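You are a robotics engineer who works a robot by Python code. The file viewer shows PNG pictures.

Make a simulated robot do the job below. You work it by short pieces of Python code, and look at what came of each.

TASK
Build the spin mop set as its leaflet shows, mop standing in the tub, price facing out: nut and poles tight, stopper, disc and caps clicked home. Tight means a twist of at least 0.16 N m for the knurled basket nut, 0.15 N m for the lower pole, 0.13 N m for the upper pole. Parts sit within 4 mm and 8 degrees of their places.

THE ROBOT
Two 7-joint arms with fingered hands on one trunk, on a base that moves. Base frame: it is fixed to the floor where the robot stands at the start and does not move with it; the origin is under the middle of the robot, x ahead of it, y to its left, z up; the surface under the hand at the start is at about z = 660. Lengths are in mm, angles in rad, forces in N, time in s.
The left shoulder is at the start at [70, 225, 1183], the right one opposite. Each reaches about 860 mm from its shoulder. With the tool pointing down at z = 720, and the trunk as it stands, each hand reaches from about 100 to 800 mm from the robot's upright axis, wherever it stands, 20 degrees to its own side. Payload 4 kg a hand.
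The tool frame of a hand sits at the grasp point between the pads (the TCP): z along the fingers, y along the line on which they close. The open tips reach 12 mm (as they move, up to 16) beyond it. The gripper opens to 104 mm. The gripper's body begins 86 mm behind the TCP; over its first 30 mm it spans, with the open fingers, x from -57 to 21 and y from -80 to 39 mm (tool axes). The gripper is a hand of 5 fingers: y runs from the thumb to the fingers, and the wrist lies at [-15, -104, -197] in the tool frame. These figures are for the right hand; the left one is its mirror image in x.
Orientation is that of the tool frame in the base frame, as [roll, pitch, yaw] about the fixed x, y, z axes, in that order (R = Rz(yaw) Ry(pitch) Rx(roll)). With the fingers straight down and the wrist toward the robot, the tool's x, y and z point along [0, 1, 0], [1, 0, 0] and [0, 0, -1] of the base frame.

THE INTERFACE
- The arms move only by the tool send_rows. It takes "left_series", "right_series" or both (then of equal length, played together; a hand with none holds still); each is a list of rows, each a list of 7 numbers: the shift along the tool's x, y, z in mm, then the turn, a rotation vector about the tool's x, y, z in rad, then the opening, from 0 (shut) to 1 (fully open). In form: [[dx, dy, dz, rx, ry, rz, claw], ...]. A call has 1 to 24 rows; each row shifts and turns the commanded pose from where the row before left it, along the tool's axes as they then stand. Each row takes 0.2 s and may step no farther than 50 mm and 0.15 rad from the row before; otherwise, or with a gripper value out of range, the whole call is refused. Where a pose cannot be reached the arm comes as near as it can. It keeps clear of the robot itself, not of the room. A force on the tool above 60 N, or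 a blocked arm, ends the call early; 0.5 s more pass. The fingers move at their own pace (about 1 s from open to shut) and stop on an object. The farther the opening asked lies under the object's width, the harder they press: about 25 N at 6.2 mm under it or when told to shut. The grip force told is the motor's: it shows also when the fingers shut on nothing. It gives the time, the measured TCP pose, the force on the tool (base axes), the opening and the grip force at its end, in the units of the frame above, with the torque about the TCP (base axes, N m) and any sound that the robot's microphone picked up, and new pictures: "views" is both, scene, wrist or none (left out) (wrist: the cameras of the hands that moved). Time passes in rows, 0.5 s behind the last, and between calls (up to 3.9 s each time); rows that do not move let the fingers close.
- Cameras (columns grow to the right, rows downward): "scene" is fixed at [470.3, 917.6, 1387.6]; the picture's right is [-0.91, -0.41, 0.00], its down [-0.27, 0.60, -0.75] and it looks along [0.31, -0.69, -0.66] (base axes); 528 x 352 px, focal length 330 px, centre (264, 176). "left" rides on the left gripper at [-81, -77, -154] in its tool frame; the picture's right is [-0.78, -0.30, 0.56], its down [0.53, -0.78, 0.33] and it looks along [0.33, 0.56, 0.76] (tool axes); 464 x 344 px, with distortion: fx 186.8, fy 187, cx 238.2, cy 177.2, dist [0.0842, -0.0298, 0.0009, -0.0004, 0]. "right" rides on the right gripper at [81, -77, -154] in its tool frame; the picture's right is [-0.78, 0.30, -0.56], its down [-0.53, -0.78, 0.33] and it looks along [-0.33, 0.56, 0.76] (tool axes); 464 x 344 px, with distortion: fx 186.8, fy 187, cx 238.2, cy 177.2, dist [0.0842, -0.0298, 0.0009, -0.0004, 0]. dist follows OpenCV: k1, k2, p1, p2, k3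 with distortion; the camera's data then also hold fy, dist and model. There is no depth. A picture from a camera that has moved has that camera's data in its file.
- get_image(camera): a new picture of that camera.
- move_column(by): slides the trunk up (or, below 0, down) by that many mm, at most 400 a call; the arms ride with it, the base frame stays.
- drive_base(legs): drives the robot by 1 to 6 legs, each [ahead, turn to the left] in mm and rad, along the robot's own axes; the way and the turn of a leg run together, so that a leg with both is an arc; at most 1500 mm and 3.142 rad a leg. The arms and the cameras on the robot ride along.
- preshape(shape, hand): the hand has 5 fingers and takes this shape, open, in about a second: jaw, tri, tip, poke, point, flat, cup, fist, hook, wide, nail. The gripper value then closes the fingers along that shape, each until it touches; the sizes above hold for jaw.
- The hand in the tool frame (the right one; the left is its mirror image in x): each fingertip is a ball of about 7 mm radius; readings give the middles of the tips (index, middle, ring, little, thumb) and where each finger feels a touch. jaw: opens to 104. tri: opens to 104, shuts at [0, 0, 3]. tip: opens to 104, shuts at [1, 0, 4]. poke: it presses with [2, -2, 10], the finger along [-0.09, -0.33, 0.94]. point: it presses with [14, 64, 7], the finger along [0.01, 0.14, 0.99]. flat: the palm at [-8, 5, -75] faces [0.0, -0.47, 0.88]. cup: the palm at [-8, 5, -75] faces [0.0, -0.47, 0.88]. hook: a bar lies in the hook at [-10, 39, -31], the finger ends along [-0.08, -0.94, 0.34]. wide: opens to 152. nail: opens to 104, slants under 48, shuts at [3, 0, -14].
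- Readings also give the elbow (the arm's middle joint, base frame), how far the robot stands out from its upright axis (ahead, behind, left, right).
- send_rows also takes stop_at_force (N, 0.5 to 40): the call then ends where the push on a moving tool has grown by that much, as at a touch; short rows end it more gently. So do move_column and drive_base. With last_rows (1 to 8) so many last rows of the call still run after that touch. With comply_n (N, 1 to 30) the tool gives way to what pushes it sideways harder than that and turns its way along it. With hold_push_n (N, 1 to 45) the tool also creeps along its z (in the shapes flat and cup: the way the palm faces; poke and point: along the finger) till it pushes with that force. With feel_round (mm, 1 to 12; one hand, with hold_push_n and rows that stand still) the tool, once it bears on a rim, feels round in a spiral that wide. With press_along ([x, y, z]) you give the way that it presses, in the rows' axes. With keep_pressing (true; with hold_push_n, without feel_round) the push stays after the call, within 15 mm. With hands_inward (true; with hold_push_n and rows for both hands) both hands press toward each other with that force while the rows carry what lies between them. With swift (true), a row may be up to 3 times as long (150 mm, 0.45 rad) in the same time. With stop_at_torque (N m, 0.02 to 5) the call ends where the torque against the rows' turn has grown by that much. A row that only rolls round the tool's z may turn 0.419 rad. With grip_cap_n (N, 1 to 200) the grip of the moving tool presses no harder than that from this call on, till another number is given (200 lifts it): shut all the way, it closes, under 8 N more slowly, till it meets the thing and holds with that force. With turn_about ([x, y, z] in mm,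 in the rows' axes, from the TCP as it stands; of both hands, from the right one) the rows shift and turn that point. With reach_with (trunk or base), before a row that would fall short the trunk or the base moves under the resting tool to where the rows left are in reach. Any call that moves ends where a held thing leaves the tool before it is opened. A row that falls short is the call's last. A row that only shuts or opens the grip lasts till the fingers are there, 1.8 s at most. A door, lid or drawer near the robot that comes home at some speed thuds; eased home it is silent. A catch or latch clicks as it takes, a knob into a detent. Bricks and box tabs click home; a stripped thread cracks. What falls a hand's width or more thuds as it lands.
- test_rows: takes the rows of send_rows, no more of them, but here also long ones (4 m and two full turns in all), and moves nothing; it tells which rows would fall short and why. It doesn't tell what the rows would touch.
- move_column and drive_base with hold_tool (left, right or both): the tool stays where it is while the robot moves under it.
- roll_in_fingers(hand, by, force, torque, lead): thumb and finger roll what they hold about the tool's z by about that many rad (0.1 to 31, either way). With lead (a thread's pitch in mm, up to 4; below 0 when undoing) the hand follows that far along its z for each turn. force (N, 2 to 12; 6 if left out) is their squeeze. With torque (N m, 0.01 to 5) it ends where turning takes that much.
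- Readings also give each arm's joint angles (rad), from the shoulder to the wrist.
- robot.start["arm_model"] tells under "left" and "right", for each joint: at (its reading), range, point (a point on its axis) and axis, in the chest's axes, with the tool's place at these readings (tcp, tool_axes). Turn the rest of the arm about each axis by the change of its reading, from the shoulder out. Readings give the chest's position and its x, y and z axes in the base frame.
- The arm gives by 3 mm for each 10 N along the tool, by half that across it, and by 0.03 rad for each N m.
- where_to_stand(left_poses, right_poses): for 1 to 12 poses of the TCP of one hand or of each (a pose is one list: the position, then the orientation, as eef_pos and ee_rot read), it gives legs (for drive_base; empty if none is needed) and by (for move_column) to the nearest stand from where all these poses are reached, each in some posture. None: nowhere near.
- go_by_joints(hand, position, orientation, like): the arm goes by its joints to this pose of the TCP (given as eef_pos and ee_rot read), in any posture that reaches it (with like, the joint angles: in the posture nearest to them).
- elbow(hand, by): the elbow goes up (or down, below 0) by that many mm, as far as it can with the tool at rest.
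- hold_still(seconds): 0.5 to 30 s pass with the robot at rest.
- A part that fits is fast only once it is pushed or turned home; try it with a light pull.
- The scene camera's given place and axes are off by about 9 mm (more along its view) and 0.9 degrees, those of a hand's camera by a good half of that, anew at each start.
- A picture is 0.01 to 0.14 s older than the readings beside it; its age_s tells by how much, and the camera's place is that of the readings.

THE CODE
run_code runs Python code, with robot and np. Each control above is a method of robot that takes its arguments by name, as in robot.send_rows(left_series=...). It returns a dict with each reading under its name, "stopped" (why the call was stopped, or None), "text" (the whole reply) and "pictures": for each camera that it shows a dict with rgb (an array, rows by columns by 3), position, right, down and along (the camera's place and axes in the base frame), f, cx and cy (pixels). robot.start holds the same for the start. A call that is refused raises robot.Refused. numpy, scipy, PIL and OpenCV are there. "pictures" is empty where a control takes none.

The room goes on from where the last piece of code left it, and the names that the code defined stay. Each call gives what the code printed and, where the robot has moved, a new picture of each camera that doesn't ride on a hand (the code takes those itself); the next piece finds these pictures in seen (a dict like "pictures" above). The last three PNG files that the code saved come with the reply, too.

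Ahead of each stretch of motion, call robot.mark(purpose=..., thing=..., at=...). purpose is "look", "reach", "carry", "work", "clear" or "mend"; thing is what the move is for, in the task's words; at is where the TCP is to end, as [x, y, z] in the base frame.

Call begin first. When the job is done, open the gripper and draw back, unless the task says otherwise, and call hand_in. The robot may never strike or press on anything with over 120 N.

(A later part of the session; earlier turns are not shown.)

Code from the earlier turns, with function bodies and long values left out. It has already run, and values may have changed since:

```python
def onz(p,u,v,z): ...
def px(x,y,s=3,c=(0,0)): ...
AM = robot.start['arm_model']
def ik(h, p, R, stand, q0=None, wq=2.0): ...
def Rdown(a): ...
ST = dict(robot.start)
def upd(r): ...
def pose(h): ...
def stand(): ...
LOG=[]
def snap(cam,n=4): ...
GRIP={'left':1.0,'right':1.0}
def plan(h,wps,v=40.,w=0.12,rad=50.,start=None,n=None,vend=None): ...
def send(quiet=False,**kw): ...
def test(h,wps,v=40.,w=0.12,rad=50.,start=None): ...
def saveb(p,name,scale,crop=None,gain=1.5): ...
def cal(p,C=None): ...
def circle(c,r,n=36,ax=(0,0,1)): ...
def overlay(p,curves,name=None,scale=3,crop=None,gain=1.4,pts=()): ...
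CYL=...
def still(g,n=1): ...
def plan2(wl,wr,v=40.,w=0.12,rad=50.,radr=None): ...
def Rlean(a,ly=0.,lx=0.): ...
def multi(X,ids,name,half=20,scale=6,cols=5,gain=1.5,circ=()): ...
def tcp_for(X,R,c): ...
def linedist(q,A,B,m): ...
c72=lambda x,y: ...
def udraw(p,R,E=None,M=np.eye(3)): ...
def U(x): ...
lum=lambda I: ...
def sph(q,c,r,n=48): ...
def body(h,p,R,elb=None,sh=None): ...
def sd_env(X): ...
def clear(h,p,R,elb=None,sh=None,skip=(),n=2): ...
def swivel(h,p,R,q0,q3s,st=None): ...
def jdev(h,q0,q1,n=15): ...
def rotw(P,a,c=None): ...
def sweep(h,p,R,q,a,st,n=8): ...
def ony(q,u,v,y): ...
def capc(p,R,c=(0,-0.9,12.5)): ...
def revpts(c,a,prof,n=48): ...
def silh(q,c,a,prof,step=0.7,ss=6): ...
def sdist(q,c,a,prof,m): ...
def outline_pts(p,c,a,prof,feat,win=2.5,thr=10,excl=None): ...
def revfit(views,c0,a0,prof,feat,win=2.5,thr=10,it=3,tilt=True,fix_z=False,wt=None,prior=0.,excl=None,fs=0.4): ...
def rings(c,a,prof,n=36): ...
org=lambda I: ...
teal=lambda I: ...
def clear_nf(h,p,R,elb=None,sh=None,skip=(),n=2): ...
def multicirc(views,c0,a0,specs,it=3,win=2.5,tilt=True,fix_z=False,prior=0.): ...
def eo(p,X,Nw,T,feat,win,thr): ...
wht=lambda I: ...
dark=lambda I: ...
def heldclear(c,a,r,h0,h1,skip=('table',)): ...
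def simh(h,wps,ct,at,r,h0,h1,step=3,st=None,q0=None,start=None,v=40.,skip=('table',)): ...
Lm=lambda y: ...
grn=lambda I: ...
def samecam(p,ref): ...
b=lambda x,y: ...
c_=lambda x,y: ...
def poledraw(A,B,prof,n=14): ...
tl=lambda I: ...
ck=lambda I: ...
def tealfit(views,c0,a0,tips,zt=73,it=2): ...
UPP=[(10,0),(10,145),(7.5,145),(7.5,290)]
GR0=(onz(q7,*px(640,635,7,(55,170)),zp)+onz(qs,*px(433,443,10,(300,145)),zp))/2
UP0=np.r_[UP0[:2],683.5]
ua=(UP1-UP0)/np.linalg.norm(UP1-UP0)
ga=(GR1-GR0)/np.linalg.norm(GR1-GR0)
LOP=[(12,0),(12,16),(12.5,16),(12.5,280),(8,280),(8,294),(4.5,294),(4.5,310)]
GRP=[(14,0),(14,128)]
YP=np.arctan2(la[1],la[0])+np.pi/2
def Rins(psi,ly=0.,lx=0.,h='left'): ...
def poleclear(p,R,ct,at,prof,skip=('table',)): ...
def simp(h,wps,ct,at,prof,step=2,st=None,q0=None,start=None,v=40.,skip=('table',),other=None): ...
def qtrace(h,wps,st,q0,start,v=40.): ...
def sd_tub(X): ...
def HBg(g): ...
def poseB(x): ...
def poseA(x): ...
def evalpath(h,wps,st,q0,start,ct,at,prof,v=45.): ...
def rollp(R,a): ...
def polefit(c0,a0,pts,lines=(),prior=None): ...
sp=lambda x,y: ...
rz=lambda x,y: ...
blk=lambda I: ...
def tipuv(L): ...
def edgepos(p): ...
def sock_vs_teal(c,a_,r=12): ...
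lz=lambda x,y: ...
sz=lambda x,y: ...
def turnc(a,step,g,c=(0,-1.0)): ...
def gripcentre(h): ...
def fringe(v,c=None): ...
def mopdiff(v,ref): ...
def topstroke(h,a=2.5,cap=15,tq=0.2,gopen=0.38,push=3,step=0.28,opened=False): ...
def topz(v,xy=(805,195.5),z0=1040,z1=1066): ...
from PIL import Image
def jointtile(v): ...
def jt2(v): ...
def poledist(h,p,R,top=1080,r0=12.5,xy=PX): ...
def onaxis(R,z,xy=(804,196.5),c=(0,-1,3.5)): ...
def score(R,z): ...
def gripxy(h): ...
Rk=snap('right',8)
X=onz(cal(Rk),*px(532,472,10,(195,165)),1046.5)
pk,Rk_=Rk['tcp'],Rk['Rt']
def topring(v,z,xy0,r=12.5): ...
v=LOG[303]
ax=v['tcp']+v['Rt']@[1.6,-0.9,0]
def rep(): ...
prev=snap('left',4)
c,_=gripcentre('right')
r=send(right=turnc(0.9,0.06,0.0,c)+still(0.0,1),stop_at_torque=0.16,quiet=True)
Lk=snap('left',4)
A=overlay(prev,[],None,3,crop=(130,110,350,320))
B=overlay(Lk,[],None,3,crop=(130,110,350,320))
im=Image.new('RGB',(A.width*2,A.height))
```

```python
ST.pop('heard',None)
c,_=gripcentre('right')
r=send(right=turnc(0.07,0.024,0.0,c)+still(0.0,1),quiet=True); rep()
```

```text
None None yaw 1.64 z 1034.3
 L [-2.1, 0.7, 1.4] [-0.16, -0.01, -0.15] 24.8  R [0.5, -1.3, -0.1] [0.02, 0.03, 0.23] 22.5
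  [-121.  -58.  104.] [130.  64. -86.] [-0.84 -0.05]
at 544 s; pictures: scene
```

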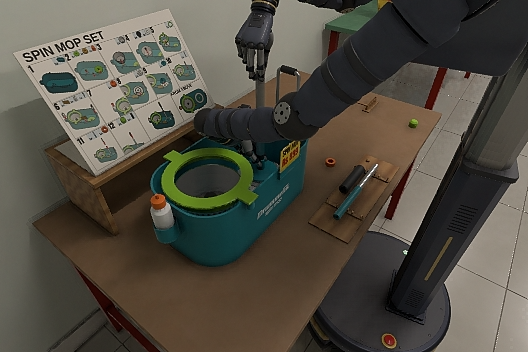

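```python
print(np.array(AM['right']['range']).round(2))
for bx,by,hd in ((360,122,-0.02),(300,122,-0.02),(420,122,-0.02),(400,200,-0.02),(360,122,0.4)):
  for z in (1341,):
    st=(bx,by,hd,1443); ok=[]; q=np.array([1.4,0.3,-1.1,1.6,0.5,-1.5,0.5])
    for y in np.arange(-0.8,3.3,0.3):
        best=None
        for q0 in (q,[1.4,0.3,-1.2,1.6,0.6*y+0.1,-1.3,1.1-0.8*y],[1.6,0.9,-1.5,1.6,0.6*y,-1.3,1.1-0.8*y]):
            qq,e,pts=ik('right',[805,196,z],Rdown(y),st,q0,wq=0.5)
            if best is None or e<best[1]-0.5: best=(qq,e,pts)
        q=best[0]; ok.append((round(y,1),round(best[1])))
        if abs(y-1.0)<0.01 or abs(y-2.2)<0.01: print('     ',round(y,1),q,best[2][3].round(0))
    print(bx,by,hd,z,[(float(a),b) for a,b in ok])
```

```text
[[-1.15  2.97]
 [-0.4   2.57]
 [-2.57  2.57]
 [ 0.03  2.51]
 [-2.86  2.86]
 [-2.01  2.01]
 [-3.    3.  ]]
      1.0 [ 1.75  0.36 -1.46  1.9   1.43 -1.13  0.61] [ 734. -207. 1502.]
      2.2 [ 1.54  0.16 -1.23  1.4   2.01 -1.52 -0.92] [ 753. -146. 1440.]
360 122 -0.02 1341 [(-0.8, 0), (-0.5, 0), (-0.2, 0), (0.1, 0), (0.4, 0), (0.7, 0), (1.0, 0), (1.3, 0), (1.6, 0), (1.9, 0), (2.2, 0), (2.5, 0), (2.8, 0), (3.1, 0)]
      1.0 [ 1.68  0.32 -1.41  1.69  1.45 -1.15  0.4 ] [ 681. -194. 1480.]
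      2.2 [ 1.55  0.06 -1.19  1.09  1.97 -1.64 -1.11] [ 696. -112. 1443.]
300 122 -0.02 1341 [(-0.8, 0), (-0.5, 0), (-0.2, 0), (0.1, 0), (0.4, 0), (0.7, 0), (1.0, 0), (1.3, 0), (1.6, 0), (1.9, 0), (2.2, 0), (2.5, 0), (2.8, 0), (3.1, 4)]
      1.0 [ 1.8   0.36 -1.47  2.09  1.4  -1.15  0.81] [ 790. -209. 1517.]
      2.2 [ 1.54  0.22 -1.24  1.65  2.01 -1.43 -0.75] [ 810. -166. 1438.]
420 122 -0.02 1341 [(-0.8, 0), (-0.5, 0), (-0.2, 0), (0.1, 0), (0.4, 0), (0.7, 0), (1.0, 0), (1.3, 0), (1.6, 0), (1.9, 0), (2.2, 0), (2.5, 0), (2.8, 0), (3.1, 0)]
      1.0 [ 1.77  0.62 -1.45  2.17  1.48 -1.13  0.61] [ 736. -207. 1500.]
      2.2 [ 1.53  0.43 -1.23  1.72  2.09 -1.49 -0.87] [ 771. -153. 1439.]
400 200 -0.02 1341 [(-0.8, 0), (-0.5, 0), (-0.2, 0), (0.1, 0), (0.4, 0), (0.7, 0), (1.0, 0), (1.3, 0), (1.6, 0), (1.9, 0), (2.2, 0), (2.5, 0), (2.8, 0), (3.1, 0)]
      1.0 [ 1.95  0.91 -1.65  2.26  1.43 -1.14  0.84] [ 795. -208. 1523.]
      2.2 [ 1.68  0.83 -1.41  1.84  2.15 -1.31 -0.77] [ 819. -177. 1471.]
360 122 0.4 1341 [(-0.8, 0), (-0.5, 0), (-0.2, 0), (0.1, 0), (0.4, 0), (0.7, 0), (1.0, 0), (1.3, 0), (1.6, 0), (1.9, 0), (2.2, 0), (2.5, 0), (2.8, 0), (3.1, 0)]
at 544 s; pictures: none, as the robot has not moved
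```

```python
S=snap('scene',10); Rk=snap('right',8); print(S['id'],Rk['id'])
cs=[np.vstack(rings(UP0,ua,UPP+[(10,92)],16)),np.vstack(rings(GR0,ga,GRP,16))]
overlay(LOG[233],cs,'l.png',3,gain=1.3)
overlay(S,cs+rings([629,2,661],[0,0,1.],[(16,0),(16,14)]),'s.png',7,crop=(300,105,430,245),gain=1.3)
overlay(LOG[230],[],'l2.png',3,gain=1.3)
```

```text
310 311
at 544 s; pictures: l.png, s.png, l2.png
```

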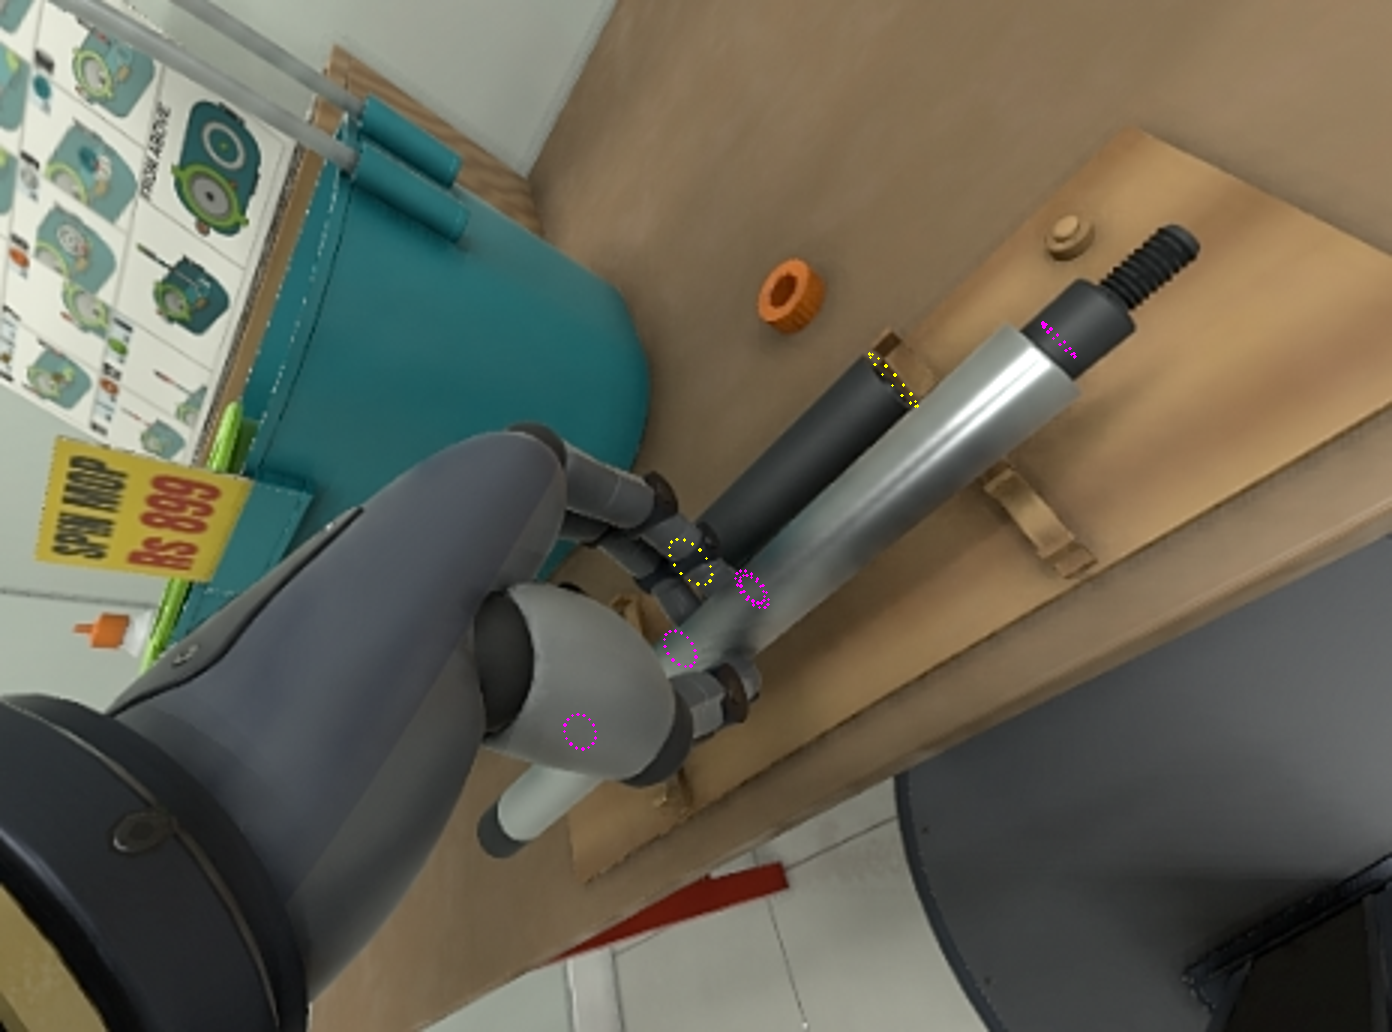

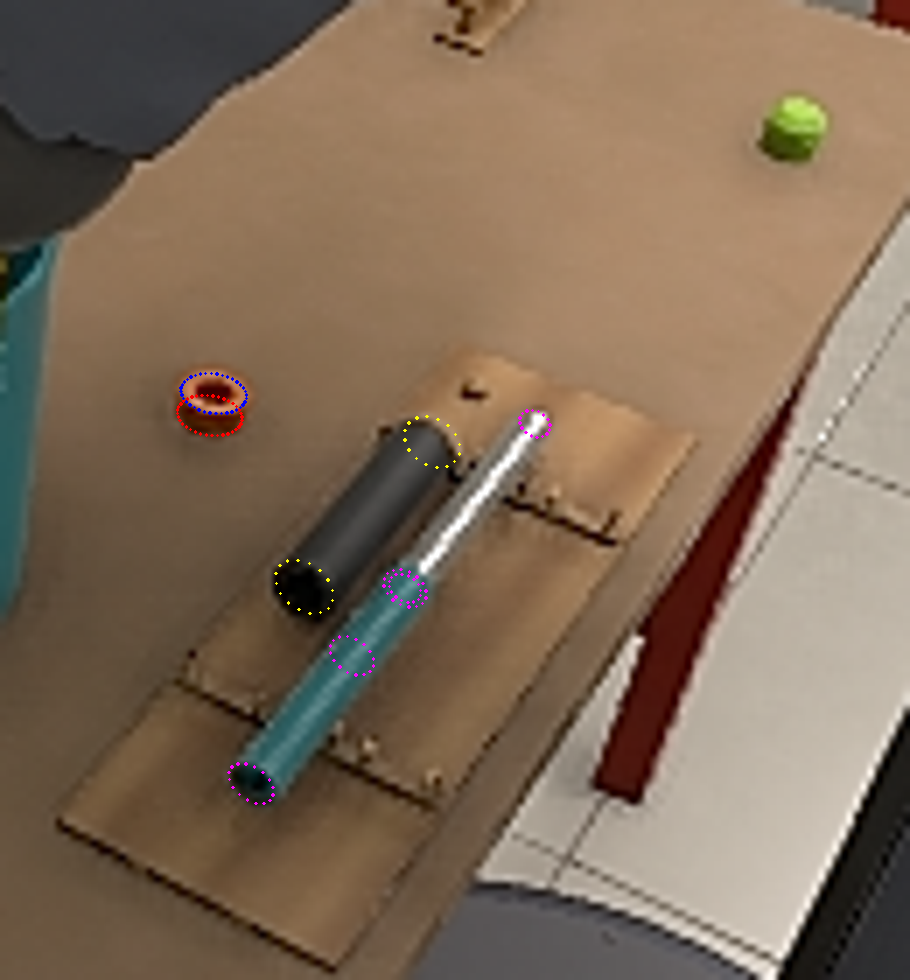

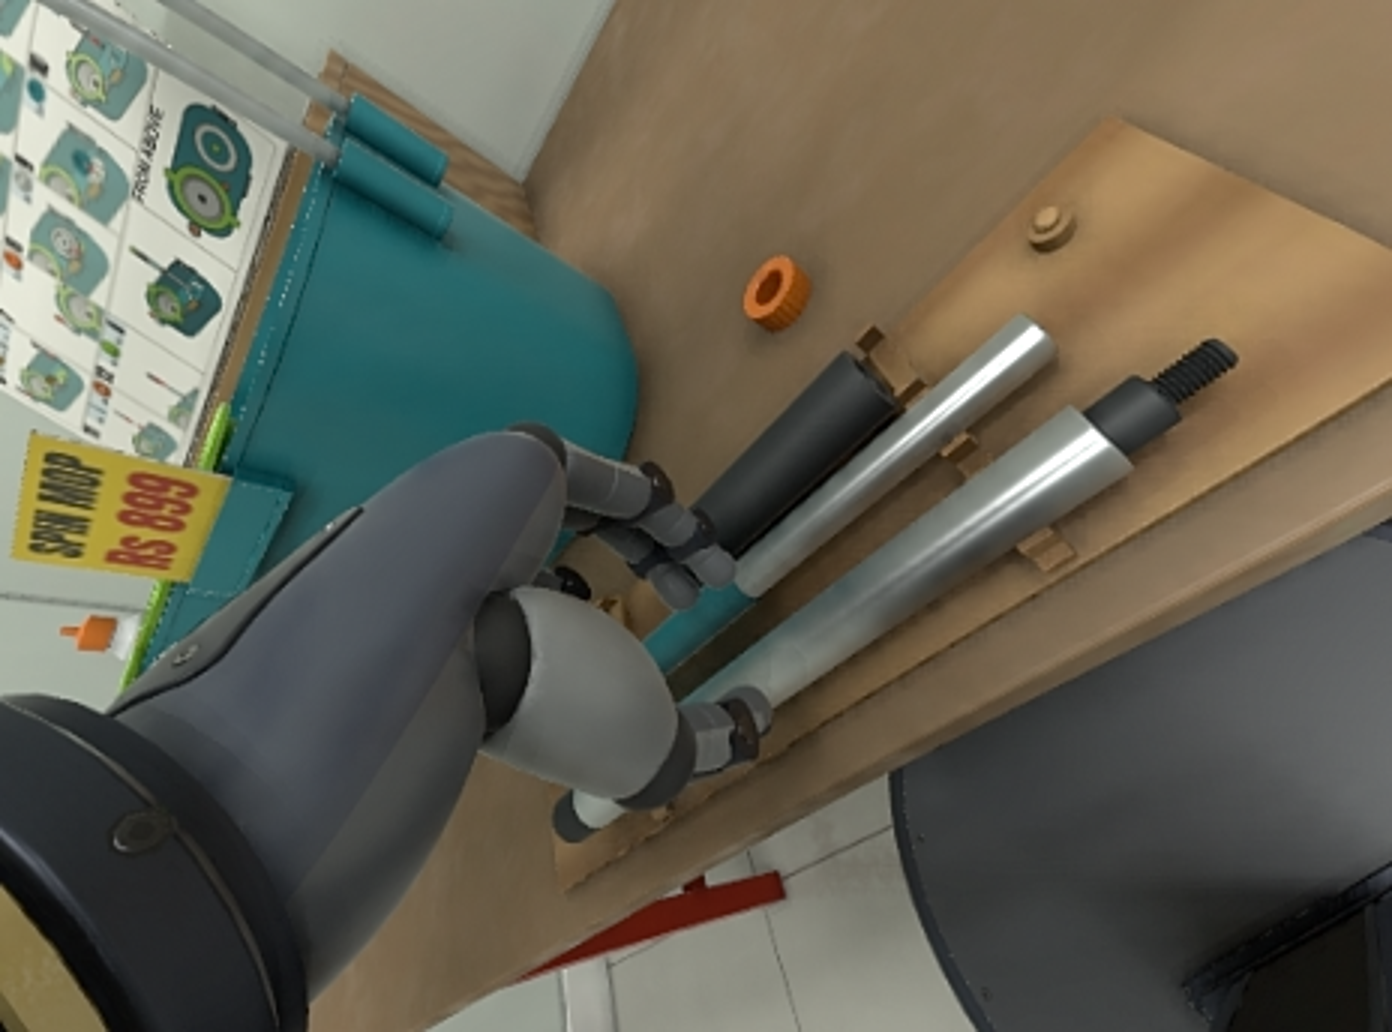

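```python
COL=[(16,0),(16,14)]
for prof in ([(15,0),(15,14)],[(16,0),(16,14)],[(16,0),(16,12)],[(17,0),(17,14)]):
    print(prof,revfit([LOG[230],LOG[233],S],[629,2,661],[0,0,1],prof,org,tilt=False,fix_z=True,thr=10)[::2])
CC=np.array([629,2,661.])
multi(CC+[0,0,7],[230,233,S['id']],'m.png',half=18,scale=12,cols=3,gain=1.3,circ=rings(CC,[0,0,1.],COL+[(8.5,14)]))
CYL['pole']=(np.array([804.5,196,0.]),12.5,1076)
st=stand(); pr,Rr_=pose('right')
for yc in (0.6,1.0,1.4):
    Rc_=Rdown(yc); pC=np.r_[CC[:2],672.3]-Rc_@[0,-1,0]
    wr=[(pr+[0,0,70],Rr_,0.42),([700,120,1090],Rdown((yc+1.6)/2),0.45),(pC+[8,20,220],Rc_,0.5),(pC+[0,0,50],Rc_,0.5),(pC,Rc_,0.5)]
    Q,e,c,el=qtrace('right',wr[1:],st,ST['right_joint angles'],(wr[0][0],Rr_)); print(yc,'e',round(e),c,el,'q6',Q[:,5].min().round(2),Q[:,5].max().round(2),'q4max',Q[:,3].max().round(2),Q[-1],'dq',np.abs(np.diff(Q,axis=0)).max().round(2))
```

```text
[(15, 0), (15, 14)] (array([628.22,   0.68, 661.  ]), [(49, 0.64, 0.63), (42, 0.44, 0.44), (18, 0.46, 0.46)])
[(16, 0), (16, 14)] (array([629.24,   1.59, 661.  ]), [(60, 0.35, 0.32), (60, 0.34, 0.3), (23, 0.31, 0.26)])
[(16, 0), (16, 12)] (array([628.61,   1.62, 661.  ]), [(44, 0.27, 0.21), (43, 0.23, 0.02), (21, 0.54, 0.07)])
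[(17, 0), (17, 14)] (array([629.41,   1.8 , 661.  ]), [(60, 0.16, -0.1), (62, 0.3, -0.24), (27, 0.44, -0.11)])
0.6 e 3 (20, 'fing', 'U') [ 440. -299. 1045.] q6 -1.48 -0.55 q4max 2.49 [ 0.05  0.69 -1.24  1.66 -0.34 -0.55  1.01] dq 0.19
1.0 e 0 (18, 'fing', 'U') [ 464. -310. 1056.] q6 -1.4 -0.35 q4max 2.44 [ 0.14  0.73 -1.28  1.62  0.24 -0.35  0.22] dq 0.19
1.4 e 0 (21, 'fing', 'U') [ 510. -311. 1068.] q6 -1.39 -0.35 q4max 2.35 [ 0.34  0.73 -1.44  1.55  1.07 -0.35 -0.74] dq 0.17
at 544 s; pictures: m.png
```

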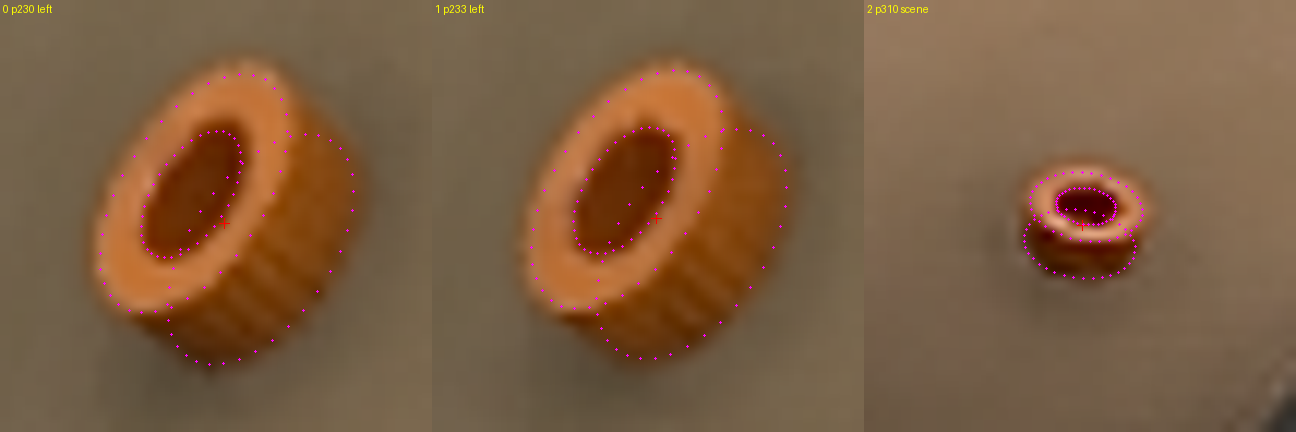

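```python
CC=np.array([629.4,1.7,661.]); COL=[(16.7,0),(16.7,14)]
Rc_=Rdown(0.7); pC=np.r_[CC[:2],672.3]-Rc_@[0,-1,0]
wr=[(pr+[0,0,78],Rr_,0.44),([712,125,1108],Rdown(1.35),0.46),([650,45,985],Rdown(1.0),0.5),(pC+[4,8,170],Rc_,0.5),(pC+[0,0,48],Rc_,0.5)]
GRIP['right']=0.42
q=np.array(ST['right_joint angles'])
for pp,RR,g in plan('right',wr+[(pC,Rc_)],v=42):
    q,e,pts=ik('right',pp,RR,st,q); print(pp.round(0),'e=%.1f'%e,q,clear('right',pp,RR,pts[3],pts[1],skip=('table',),n=1))
test('right',wr+[(pC,Rc_)],v=42); GRIP['right']=0.0
SU=92; RK=Rlean(YP,0.2,0.0); pK=tcp_for(UP0+SU*ua,RK,[0,-0.3,3.5]); UC_t=RK.T@(UP0-pK); UA_t=RK.T@ua; LA_t=UA_t
pl,Rl=pose('left')
wl=[(onaxis(Rins(-2.72,0.93,0.2),798),Rins(-2.72,0.93,0.2),0.42),(onaxis(Rins(-2.65,0.82,0.1),828),Rins(-2.65,0.82,0.1),0.42),(onaxis(Rins(-2.55,0.7,0.08),860),Rins(-2.55,0.7,0.08),0.42),([818,222,915],Rins(-2.25,0.55,0.03),0.42),([800,275,965],Rins(-1.9,0.55,0.0),0.4)]
wl2=[([720,285,985],Rins(-1.8,1.0,0.25),0.36),([625,240,950],rollp(RK,0.35),0.33),(pK+[40,20,130],rollp(RK,0.2),0.3),(pK+[0,0,42],RK,0.3),(pK,RK,0.3)]
q=np.array(ST['left_joint angles'])
for pp,RR,g in plan('left',wl+wl2,v=42,rad=30):
    q,e,pts=ik('left',pp,RR,st,q); print(pp.round(0),'e=%.1f'%e,q,clear('left',pp,RR,pts[3],pts[1],skip=('table','mop','tealc'),n=1))
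```

```text
[ 804.  197. 1034.] e=0.0 [ 1.01  0.26 -1.12  1.69  1.31 -1.29 -0.44] [(9, 'palm', 'pole')]
[ 804.  197. 1049.] e=0.0 [ 1.03  0.26 -1.1   1.71  1.32 -1.31 -0.42] [(14, 'fing', 'pole')]
[ 804.  197. 1091.] e=0.0 [ 1.1   0.25 -1.07  1.73  1.37 -1.37 -0.37] [(45, 'fing', 'pole')]
[ 777.  176. 1110.] e=0.0 [ 1.09  0.33 -1.04  1.9   1.34 -1.4  -0.18] [(56, 'fing', 'pole')]
[ 744.  150. 1109.] e=0.0 [ 1.04  0.42 -1.02  2.1   1.27 -1.41  0.  ] [(59, 'fing', 'pole')]
[ 714.  124. 1097.] e=0.0 [ 0.97  0.52 -1.02  2.27  1.18 -1.42  0.16] [(69, 'fing', 'pole')]
[ 693.  100. 1070.] e=0.0 [ 0.86  0.62 -1.03  2.4   1.05 -1.4   0.26] [(81, 'fing', 'pole')]
[ 676.   79. 1037.] e=0.0 [ 0.74  0.71 -1.06  2.47  0.89 -1.35  0.32] [(60, 'fing', 'Ugrip')]
[ 661.   58. 1004.] e=6.8 [ 0.61  0.81 -1.1   2.49  0.74 -1.26  0.36] [(38, 'fing', 'Ugrip')]
[649.  42. 966.] e=5.6 [ 0.47  0.88 -1.14  2.49  0.55 -1.17  0.42] [(31, 'fing', 'U')]
[644.  31. 927.] e=0.0 [ 0.33  0.92 -1.16  2.46  0.35 -1.08  0.5 ] [(42, 'fing', 'U')]
[639.  21. 886.] e=0.0 [ 0.21  0.92 -1.16  2.38  0.19 -1.    0.57] [(44, 'fing', 'U')]
[635.  13. 844.] e=0.0 [ 0.12  0.9  -1.16  2.27  0.07 -0.9   0.64] [(49, 'fing', 'U')]
[633.   8. 803.] e=0.0 [ 0.06  0.87 -1.16  2.14 -0.02 -0.8   0.68] [(52, 'fing', 'U')]
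[631.   5. 761.] e=0.0 [ 0.03  0.82 -1.16  2.   -0.07 -0.7   0.7 ] [(55, 'fing', 'U')]
[630.   3. 719.] e=0.0 [ 0.01  0.77 -1.16  1.84 -0.12 -0.59  0.71] [(65, 'fing', 'U')]
[630.   2. 684.] e=0.0 [-0.    0.7  -1.15  1.7  -0.17 -0.5   0.72] [(70, 'fing', 'tub')]
[630.   2. 672.] e=0.0 [-0.    0.68 -1.15  1.65 -0.18 -0.47  0.73] [(71, 'fing', 'tub')]
right hand would fall short: row 8 (row 8: joint 4 at its end (1 is at the shoulder); short by 11.0 mm and 0.017 rad; another posture of the arm reaches the last pose; with reach_with the robot looks for a place from which the rows are in reach)
right fingertips at the last pose, as now bent (base frame): [[633.0, 19.0, 669.0], [646.0, 5.0, 668.0], [642.0, -18.0, 737.0], [648.0, -28.0, 742.0], [617.0, -7.0, 670.0]]
[805. 195. 755.] e=0.0 [ 0.63  0.15 -0.68  0.7   1.24 -1.41 -0.93] [(12, 'flange', 'ring')]
[806. 195. 770.] e=0.0 [ 0.61  0.18 -0.67  0.78  1.25 -1.44 -0.87] [(15, 'palm', 'pole')]
[806. 196. 806.] e=0.0 [ 0.57  0.24 -0.62  0.94  1.3  -1.49 -0.75] [(16, 'palm', 'pole')]
[807. 196. 827.] e=0.0 [ 0.53  0.27 -0.55  1.01  1.37 -1.5  -0.68] [(19, 'palm', 'pole')]
[807. 197. 848.] e=0.0 [ 0.5   0.29 -0.5   1.06  1.43 -1.51 -0.6 ] [(22, 'palm', 'pole')]
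[808. 200. 868.] e=0.0 [ 0.46  0.32 -0.44  1.13  1.48 -1.51 -0.51] [(28, 'palm', 'pole')]
[812. 208. 885.] e=0.0 [ 0.41  0.35 -0.38  1.21  1.52 -1.48 -0.42] [(31, 'fing', 'pole')]
[815. 216. 902.] e=0.0 [ 0.35  0.38 -0.31  1.29  1.55 -1.44 -0.33] [(37, 'fing', 'pole')]
[816. 227. 919.] e=0.0 [ 0.28  0.41 -0.24  1.4   1.57 -1.38 -0.24] [(42, 'fing', 'pole')]
[811. 243. 935.] e=0.0 [ 0.18  0.45 -0.17  1.54  1.57 -1.31 -0.14] [(49, 'fing', 'pole')]
[805. 260. 951.] e=0.0 [ 0.07  0.48 -0.08  1.67  1.55 -1.24 -0.05] [(61, 'fing', 'pole')]
[792. 275. 966.] e=0.0 [-0.03  0.52 -0.01  1.83  1.49 -1.19  0.08] [(70, 'fing', 'pole')]
[772. 278. 972.] e=0.0 [-0.06  0.58 -0.02  1.96  1.39 -1.22  0.19] [(63, 'fing', 'pole')]
[753. 281. 977.] e=0.0 [-0.08  0.63 -0.04  2.07  1.29 -1.26  0.29] [(59, 'fing', 'pole')]
[734. 283. 982.] e=0.0 [-0.08  0.68 -0.06  2.17  1.2  -1.32  0.38] [(58, 'fing', 'pole')]
[716. 282. 983.] e=0.0 [-0.07  0.7  -0.1   2.27  1.09 -1.39  0.47] [(59, 'fing', 'pole')]
[701. 276. 978.] e=0.0 [-0.05  0.7  -0.19  2.35  0.94 -1.47  0.55] [(57, 'fing', 'pole')]
[686. 269. 973.] e=0.0 [-0.01  0.68 -0.3   2.42  0.79 -1.57  0.62] [(58, 'fing', 'pole')]
[672. 262. 967.] e=0.0 [ 0.03  0.65 -0.43  2.47  0.62 -1.69  0.67] [(63, 'fing', 'pole')]
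[657. 255. 962.] e=1.7 [ 0.08  0.6  -0.59  2.49  0.46 -1.82  0.7 ] [(57, 'fing', 'card')]
[643. 248. 957.] e=4.1 [ 0.13  0.53 -0.75  2.49  0.29 -1.95  0.72] [(47, 'fing', 'card')]
[626. 239. 946.] e=0.1 [ 0.47  0.62 -1.22  2.49  0.33 -1.99  1.09] [(33, 'fing', 'card')]
[607. 224. 912.] e=0.0 [ 0.41  0.58 -1.37  2.43  0.15 -1.95  1.13] [(13, 'fing', 'card')]
[591. 209. 877.] e=0.0 [ 0.36  0.55 -1.47  2.35 -0.01 -1.87  1.18] [(19, 'fing', 'card')]
[575. 194. 842.] e=0.0 [ 0.31  0.52 -1.56  2.25 -0.14 -1.8   1.24] [(29, 'fing', 'tub')]
[558. 181. 806.] e=0.0 [ 0.25  0.49 -1.64  2.13 -0.28 -1.72  1.31] [(46, 'fing', 'tub')]
[541. 172. 770.] e=0.0 [ 0.2   0.46 -1.72  1.99 -0.43 -1.64  1.42] [(69, 'fing', 'tub')]
[526. 165. 732.] e=0.0 [ 0.15  0.41 -1.78  1.82 -0.56 -1.58  1.54] [(91, 'fing', 'tub')]
[523. 163. 698.] e=0.0 [ 0.14  0.37 -1.79  1.68 -0.59 -1.5   1.61] [(98, 'fing', 'tub')]
[523. 163. 687.] e=0.0 [ 0.13  0.36 -1.79  1.64 -0.59 -1.47  1.63] [(99, 'fing', 'tub')]
at 544 s; pictures: scene
```

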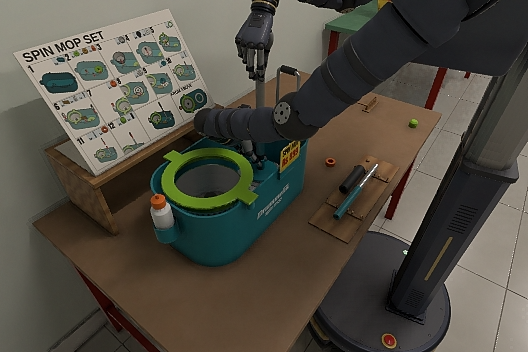

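```python
st2=(*st[:3],st[3]+125)
def show(h,wps,st,q0,start,v=42,rad=50,skip=('table','mop','tealc'),step=1):
    q=np.array(q0); P_=plan(h,wps,v=v,rad=rad,start=start)
    for i,(pp,RR,g) in enumerate(P_):
        q,e,pts=ik(h,pp,RR,st,q)
        if i%step==0 or i==len(P_)-1: print(pp.round(0),'e=%.1f'%e,q,clear(h,pp,RR,pts[3],pts[1],skip=skip,n=1))
    return q
wr=[([712,125,1130],Rdown(1.35),0.46),([645,35,985],Rdown(0.9),0.5),(pC+[4,8,170],Rdown(0.55),0.5),(pC+[0,0,48],Rdown(0.5),0.5)]
qC=show('right',wr+[(pC,Rdown(0.5))],st2,ST['right_joint angles'],(pr+[0,0,125],Rr_),step=2)
wl=[([818,228,935],Rins(-2.3,0.75,0.1),0.42),([800,278,975],Rins(-1.9,0.7,0.0),0.4)]
wl2=[([720,285,995],Rins(-1.8,1.1,0.15),0.36),([610,235,960],rollp(RK,0.2),0.33),(pK+[35,20,140],rollp(RK,0.1),0.3),(pK+[0,0,42],RK,0.3),(pK,RK,0.3)]
qK=show('left',wl+wl2,st2,ST['left_joint angles'],(pl+[0,0,125],Rl),rad=30,step=2)
```

```text
[ 804.  197. 1159.] e=0.0 [ 1.01  0.26 -1.12  1.69  1.31 -1.29 -0.44] [(107, 'fing', 'pole')]
[ 764.  166. 1146.] e=0.0 [ 0.91  0.4  -1.12  1.94  1.17 -1.27 -0.22] [(92, 'fing', 'pole')]
[ 709.  119. 1115.] e=0.0 [ 0.72  0.58 -1.13  2.22  0.93 -1.24  0.04] [(87, 'fing', 'pole')]
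[ 677.   78. 1055.] e=0.0 [ 0.48  0.74 -1.14  2.3   0.62 -1.11  0.19] [(75, 'fing', 'Ugrip')]
[651.  42. 990.] e=0.0 [ 0.21  0.83 -1.13  2.26  0.31 -0.94  0.35] [(42, 'fing', 'U')]
[640.  23. 914.] e=0.0 [-0.    0.78 -1.06  2.08  0.03 -0.79  0.54] [(42, 'fing', 'U')]
[634.  11. 835.] e=0.0 [-0.14  0.65 -0.97  1.81 -0.18 -0.63  0.69] [(49, 'fing', 'U')]
[631.   5. 756.] e=0.0 [-0.17  0.49 -0.9   1.48 -0.33 -0.42  0.76] [(54, 'fing', 'U')]
[630.   2. 683.] e=0.0 [-0.17  0.28 -0.74  1.07 -0.52 -0.16  0.77] [(74, 'fing', 'tub')]
[630.   2. 672.] e=0.0 [-0.16  0.24 -0.69  1.   -0.56 -0.11  0.76] [(75, 'fing', 'tub')]
[805. 195. 880.] e=0.0 [ 0.63  0.15 -0.68  0.7   1.24 -1.41 -0.93] [(14, 'palm', 'pole')]
[808. 204. 895.] e=0.0 [ 0.57  0.22 -0.61  0.81  1.29 -1.41 -0.83] [(18, 'palm', 'pole')]
[814. 217. 916.] e=0.0 [ 0.47  0.3  -0.5   0.95  1.38 -1.37 -0.69] [(28, 'fing', 'pole')]
[816. 231. 937.] e=0.0 [ 0.35  0.36 -0.38  1.11  1.44 -1.31 -0.54] [(38, 'fing', 'pole')]
[808. 255. 956.] e=0.0 [ 0.16  0.43 -0.25  1.35  1.46 -1.18 -0.38] [(51, 'fing', 'pole')]
[792. 278. 976.] e=0.0 [-0.05  0.48 -0.13  1.61  1.4  -1.03 -0.2 ] [(69, 'fing', 'pole')]
[747. 283. 988.] e=0.0 [-0.2   0.54 -0.13  1.92  1.06 -1.04  0.08] [(59, 'fing', 'pole')]
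[705. 278. 990.] e=0.0 [-0.29  0.52 -0.18  2.15  0.68 -1.15  0.27] [(60, 'fing', 'pole')]
[667. 261. 978.] e=0.0 [-0.36  0.43 -0.34  2.27  0.24 -1.27  0.35] [(69, 'fing', 'pole')]
[629. 244. 966.] e=0.0 [-0.43  0.33 -0.55  2.29 -0.21 -1.37  0.39] [(62, 'fing', 'card')]
[592. 217. 914.] e=0.0 [-0.5   0.26 -0.7   2.11 -0.54 -1.24  0.52] [(32, 'fing', 'card')]
[564. 190. 843.] e=0.0 [-0.53  0.21 -0.76  1.83 -0.75 -1.01  0.75] [(44, 'fing', 'tub')]
[537. 171. 769.] e=0.0 [-0.5   0.14 -0.8   1.48 -1.04 -0.82  1.11] [(74, 'fing', 'tub')]
[523. 163. 698.] e=0.0 [-0.36  0.06 -0.88  1.05 -1.31 -0.76  1.55] [(98, 'fing', 'tub')]
[523. 163. 687.] e=0.0 [-0.33  0.04 -0.89  0.98 -1.34 -0.75  1.61] [(99, 'fing', 'tub')]
at 544 s; pictures: none, as the robot has not moved
```

```python
for dz in (125,95):
  st2=(*st[:3],st[3]+dz)
  for yc in (-0.6,-0.3,0.0,0.3,1.0,1.3,1.6):
    wr=[([712,125,1125],Rdown(1.64+(yc-1.64)*0.25),0.46),([640,30,985],Rdown(1.64+(yc-1.64)*0.6),0.5),(pC+[2,6,170],Rdown(1.64+(yc-1.64)*0.9),0.5),(pC+[0,0,48],Rdown(yc),0.5),(pC,Rdown(yc))]
    Q,e,c,el=qtrace('right',wr,st2,ST['right_joint angles'],(pr+[0,0,dz],Rr_)); print(dz,yc,'e',round(e),c,el,'q6',Q[:,5].min().round(2),Q[:,5].max().round(2),'q4max',Q[:,3].max().round(2),Q[-1],'dq',np.abs(np.diff(Q,axis=0)).max().round(2))
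```

```text
125 -0.6 e 0 (36, 'fing', 'U') [ 426. -120. 1106.] q6 -1.34 -0.97 q4max 2.37 [-0.03  0.1  -1.05  0.87 -0.77 -0.97  2.14] dq 0.22
125 -0.3 e 0 (35, 'fing', 'U') [ 414. -145. 1109.] q6 -1.3 -0.79 q4max 2.36 [-0.06  0.18 -1.03  0.94 -0.89 -0.79  1.97] dq 0.21
125 0.0 e 0 (37, 'fing', 'U') [ 400. -161. 1112.] q6 -1.29 -0.55 q4max 2.34 [-0.11  0.22 -0.92  0.98 -1.   -0.55  1.76] dq 0.21
125 0.3 e 0 (42, 'fing', 'U') [ 371. -145. 1113.] q6 -1.29 -0.19 q4max 2.32 [-0.21  0.16 -0.58  1.   -0.96 -0.19  1.19] dq 0.2
125 1.0 e 0 (42, 'fing', 'U') [ 492. -223. 1136.] q6 -1.29 0.05 q4max 2.24 [ 0.22  0.43 -1.43  0.93  0.52  0.05 -0.02] dq 0.21
125 1.3 e 0 (41, 'fing', 'U') [ 476. -206. 1126.] q6 -1.29 -0.22 q4max 2.2 [ 0.14  0.37 -1.09  0.86  1.79 -0.37 -1.8 ] dq 0.55
125 1.6 e 0 (43, 'fing', 'U') [ 501. -193. 1127.] q6 -1.29 -0.5 q4max 2.16 [ 0.22  0.32 -1.12  0.76  1.75 -0.57 -1.98] dq 0.26
95 -0.6 e 0 (36, 'fing', 'U') [ 421. -150. 1079.] q6 -1.41 -1.09 q4max 2.44 [-0.04  0.19 -1.11  1.08 -0.67 -1.09  2.07] dq 0.19
95 -0.3 e 0 (35, 'fing', 'U') [ 410. -174. 1084.] q6 -1.36 -0.9 q4max 2.43 [-0.07  0.27 -1.09  1.14 -0.76 -0.9   1.89] dq 0.19
95 0.0 e 0 (37, 'fing', 'U') [ 397. -191. 1089.] q6 -1.32 -0.66 q4max 2.41 [-0.12  0.32 -1.01  1.18 -0.83 -0.66  1.65] dq 0.19
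95 0.3 e 0 (43, 'fing', 'U') [ 379. -194. 1092.] q6 -1.3 -0.37 q4max 2.39 [-0.18  0.32 -0.82  1.2  -0.76 -0.37  1.23] dq 0.2
95 1.0 e 0 (42, 'fing', 'U') [ 476. -250. 1114.] q6 -1.29 -0.08 q4max 2.31 [ 0.16  0.51 -1.32  1.14  0.46 -0.08 -0.03] dq 0.18
95 1.3 e 0 (41, 'fing', 'U') [ 490. -245. 1115.] q6 -1.29 -0.16 q4max 2.27 [ 0.21  0.5  -1.3   1.08  1.66 -0.26 -1.46] dq 0.59
95 1.6 e 0 (43, 'fing', 'U') [ 500. -230. 1110.] q6 -1.3 -0.5 q4max 2.22 [ 0.23  0.44 -1.22  1.    1.65 -0.53 -1.74] dq 0.23
at 544 s; pictures: none, as the robot has not moved
```

```python
robot.mark(purpose='clear',thing='lower pole',at=[804.,197.,1159.])
ST.pop('heard',None)
r=send(left=still(0.22)+still(0.42)*2,right=still(0.22)+still(0.44)*2,quiet=True)
print(r['stopped'],r.get('heard'),ST['left_contact_force'],ST['right_contact_force'],ST['left_finger_gap'],ST['right_finger_gap'])
r=upd(robot.move_column(by=125)); print(r['stopped'],r.get('heard'),stand(),pose('left')[0],pose('right')[0],ST['left_contact_force'])
Lk=snap('left',6); Rk=snap('right',6); S=snap('scene',6); print(Lk['id'],Rk['id'],S['id'])
saveb(Lk,'l.png',2); saveb(Rk,'r.png',2)
```

```text
None None [0.9, 0.1, 0.3] [0.0, 0.6, 0.5] 44.3 45.5
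None None (360.8, 122.7, np.float64(-0.01860157495023858), 1438.2) [806.9 196.3 879.8] [ 805.6  196.6 1159.8] [0.2, 0.5, -0.9]
312 313 314
at 548 s; pictures: scene, l.png, r.png
```

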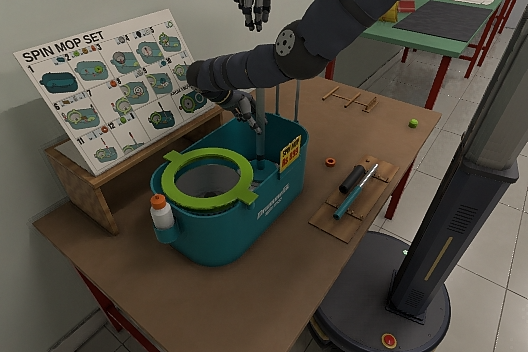

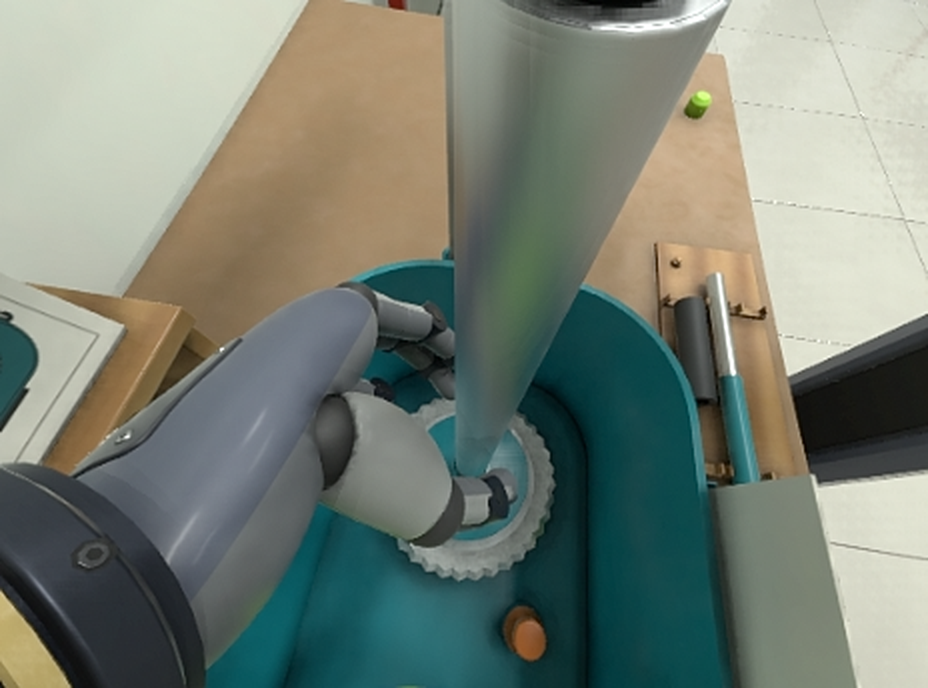

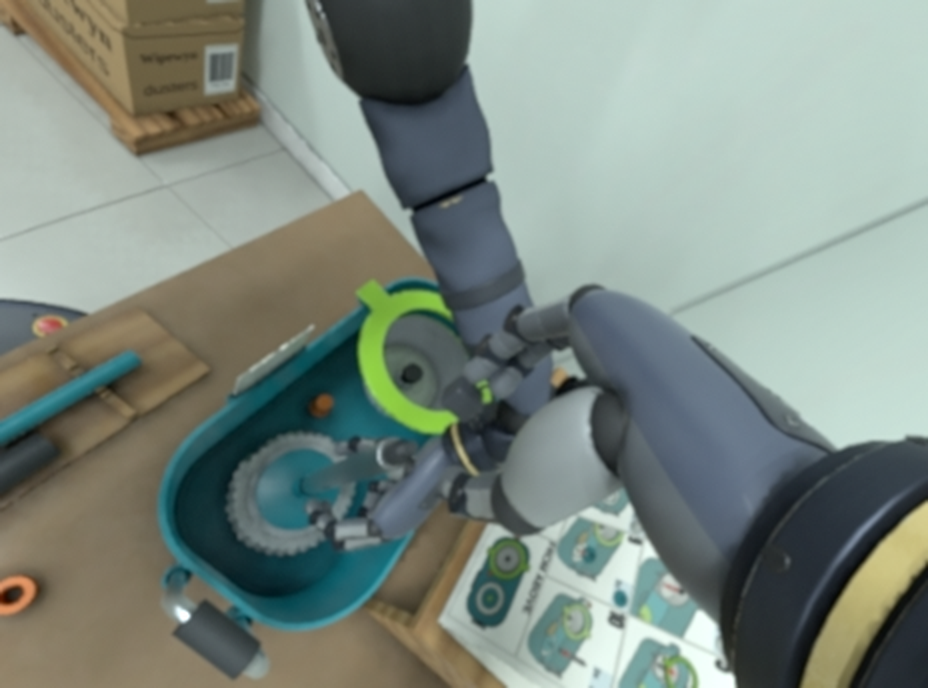

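```python
def tipclear(h,wps,xy,ztop,r0=12.5,v=42,rad=30,start=None,fine=4):
    m=-1 if h=='left' else 1; o=[]
    for pp,RR,g in plan(h,wps,v=v/fine,w=0.12/fine,rad=rad,start=start):
        y=7.5+52*g; T=np.array([[9*m,y,4],[-9*m,y,4],[0,-y,3],[9*m,y+9,-16],[-9*m,y+9,-16],[0,-y-7,-20]]); W=pp+T@RR.T
        o.append((np.hypot(np.hypot(W[:,0]-xy[0],W[:,1]-xy[1]),np.maximum(W[:,2]-ztop,0))-r0-7.5).min())
    return round(min(o),1)
wl=[([834,218,925],Rins(-2.4,0.8,0.12),0.48),([806,280,975],Rins(-1.9,0.7,0.0),0.42)]
print(tipclear('left',wl,(803.5,197.5),1076))
pr,Rr_=pose('right'); Rc_=Rdown(1.6); pC=np.r_[CC[:2],672.3]-Rc_@[0,-1,0]
wr=[([712,120,1125],Rc_,0.46),([636,25,985],Rc_,0.5),(pC+[2,5,170],Rc_,0.5),(pC+[0,0,48],Rc_,0.5)]
show('left',wl,stand(),ST['left_joint angles'],None,rad=30,step=3)
test('right',wr+[(pC,Rc_)],v=42); test('left',wl+wl2,v=42,rad=30)
```

```text
7.3
[807. 196. 880.] e=0.0 [ 0.63  0.15 -0.68  0.68  1.23 -1.41 -0.93] [(15, 'palm', 'pole')]
[822. 209. 905.] e=0.0 [ 0.56  0.23 -0.56  0.8   1.33 -1.39 -0.79] [(34, 'palm', 'pole')]
[828. 232. 936.] e=0.0 [ 0.38  0.35 -0.39  1.08  1.43 -1.3  -0.56] [(49, 'fing', 'pole')]
[812. 267. 965.] e=0.0 [ 0.09  0.45 -0.2   1.42  1.46 -1.11 -0.33] [(66, 'fing', 'pole')]
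[806. 280. 975.] e=0.0 [-0.01  0.46 -0.13  1.53  1.46 -1.04 -0.26] [(79, 'fing', 'pole')]
every row is in reach
right fingertips at the last pose, as now bent (base frame): [[620.0, 33.0, 668.0], [638.0, 34.0, 668.0], [654.0, -2.0, 727.0], [667.0, -3.0, 734.0], [630.0, -27.0, 669.0]]
every row is in reach
left fingertips at the last pose, as now bent (base frame): [[548.0, 148.0, 682.0], [552.0, 166.0, 685.0], [518.0, 177.0, 747.0], [519.0, 187.0, 755.0], [493.0, 169.0, 684.0]]
at 548 s; pictures: scene
```

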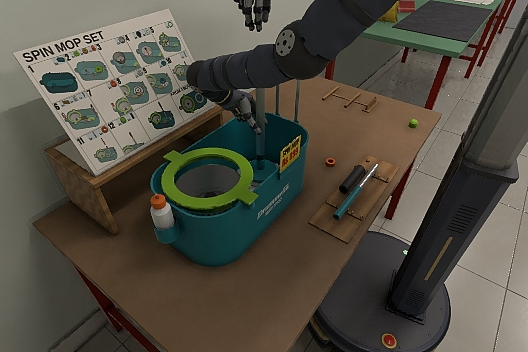

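```python
robot.mark(purpose='reach',thing='orange collar ring',at=[float(v) for v in pC])
rl,rr_=plan2(wl,wr,v=42,rad=30,radr=50)
r=send(left=rl,right=rr_,quiet=True); print(r['stopped'],r.get('heard'),'out of reach' in r['text'],pose('left')[0],pose('right')[0],ST['right_joint angles'],stand())
Lk=snap('left',8); Rk=snap('right',8); S=snap('scene',8); print(Lk['id'],Rk['id'],S['id'])
t=revfit([Rk],CC,[0,0,1],COL,org,tilt=False,fix_z=True,thr=10,win=3); print(t)
overlay(Rk,rings(t[0],[0,0,1.],COL+[(8.8,14)]),'r.png',4,crop=(120,120,340,320))
overlay(Lk,rings([804,196.5,766.3],[0,0,1.],LOP),'l.png',2)
overlay(S,rings([804,196.5,766.3],[0,0,1.],LOP),'s.png',8,crop=(220,50,310,170))
```

```text
None None False [805.5 279.6 974.3] [628.4   5.4 719.9] [0.265, 0.508, -1.304, 1.112, 1.616, -0.485, -1.614] (360.5, 122.9, np.float64(-0.01860157495023858), 1438.3)
315 316 317
(array([627.37,   1.81, 661.  ]), array([0., 0., 1.]), [(85, 0.19, -0.08)])
at 552 s; pictures: scene, r.png, l.png, s.png
```

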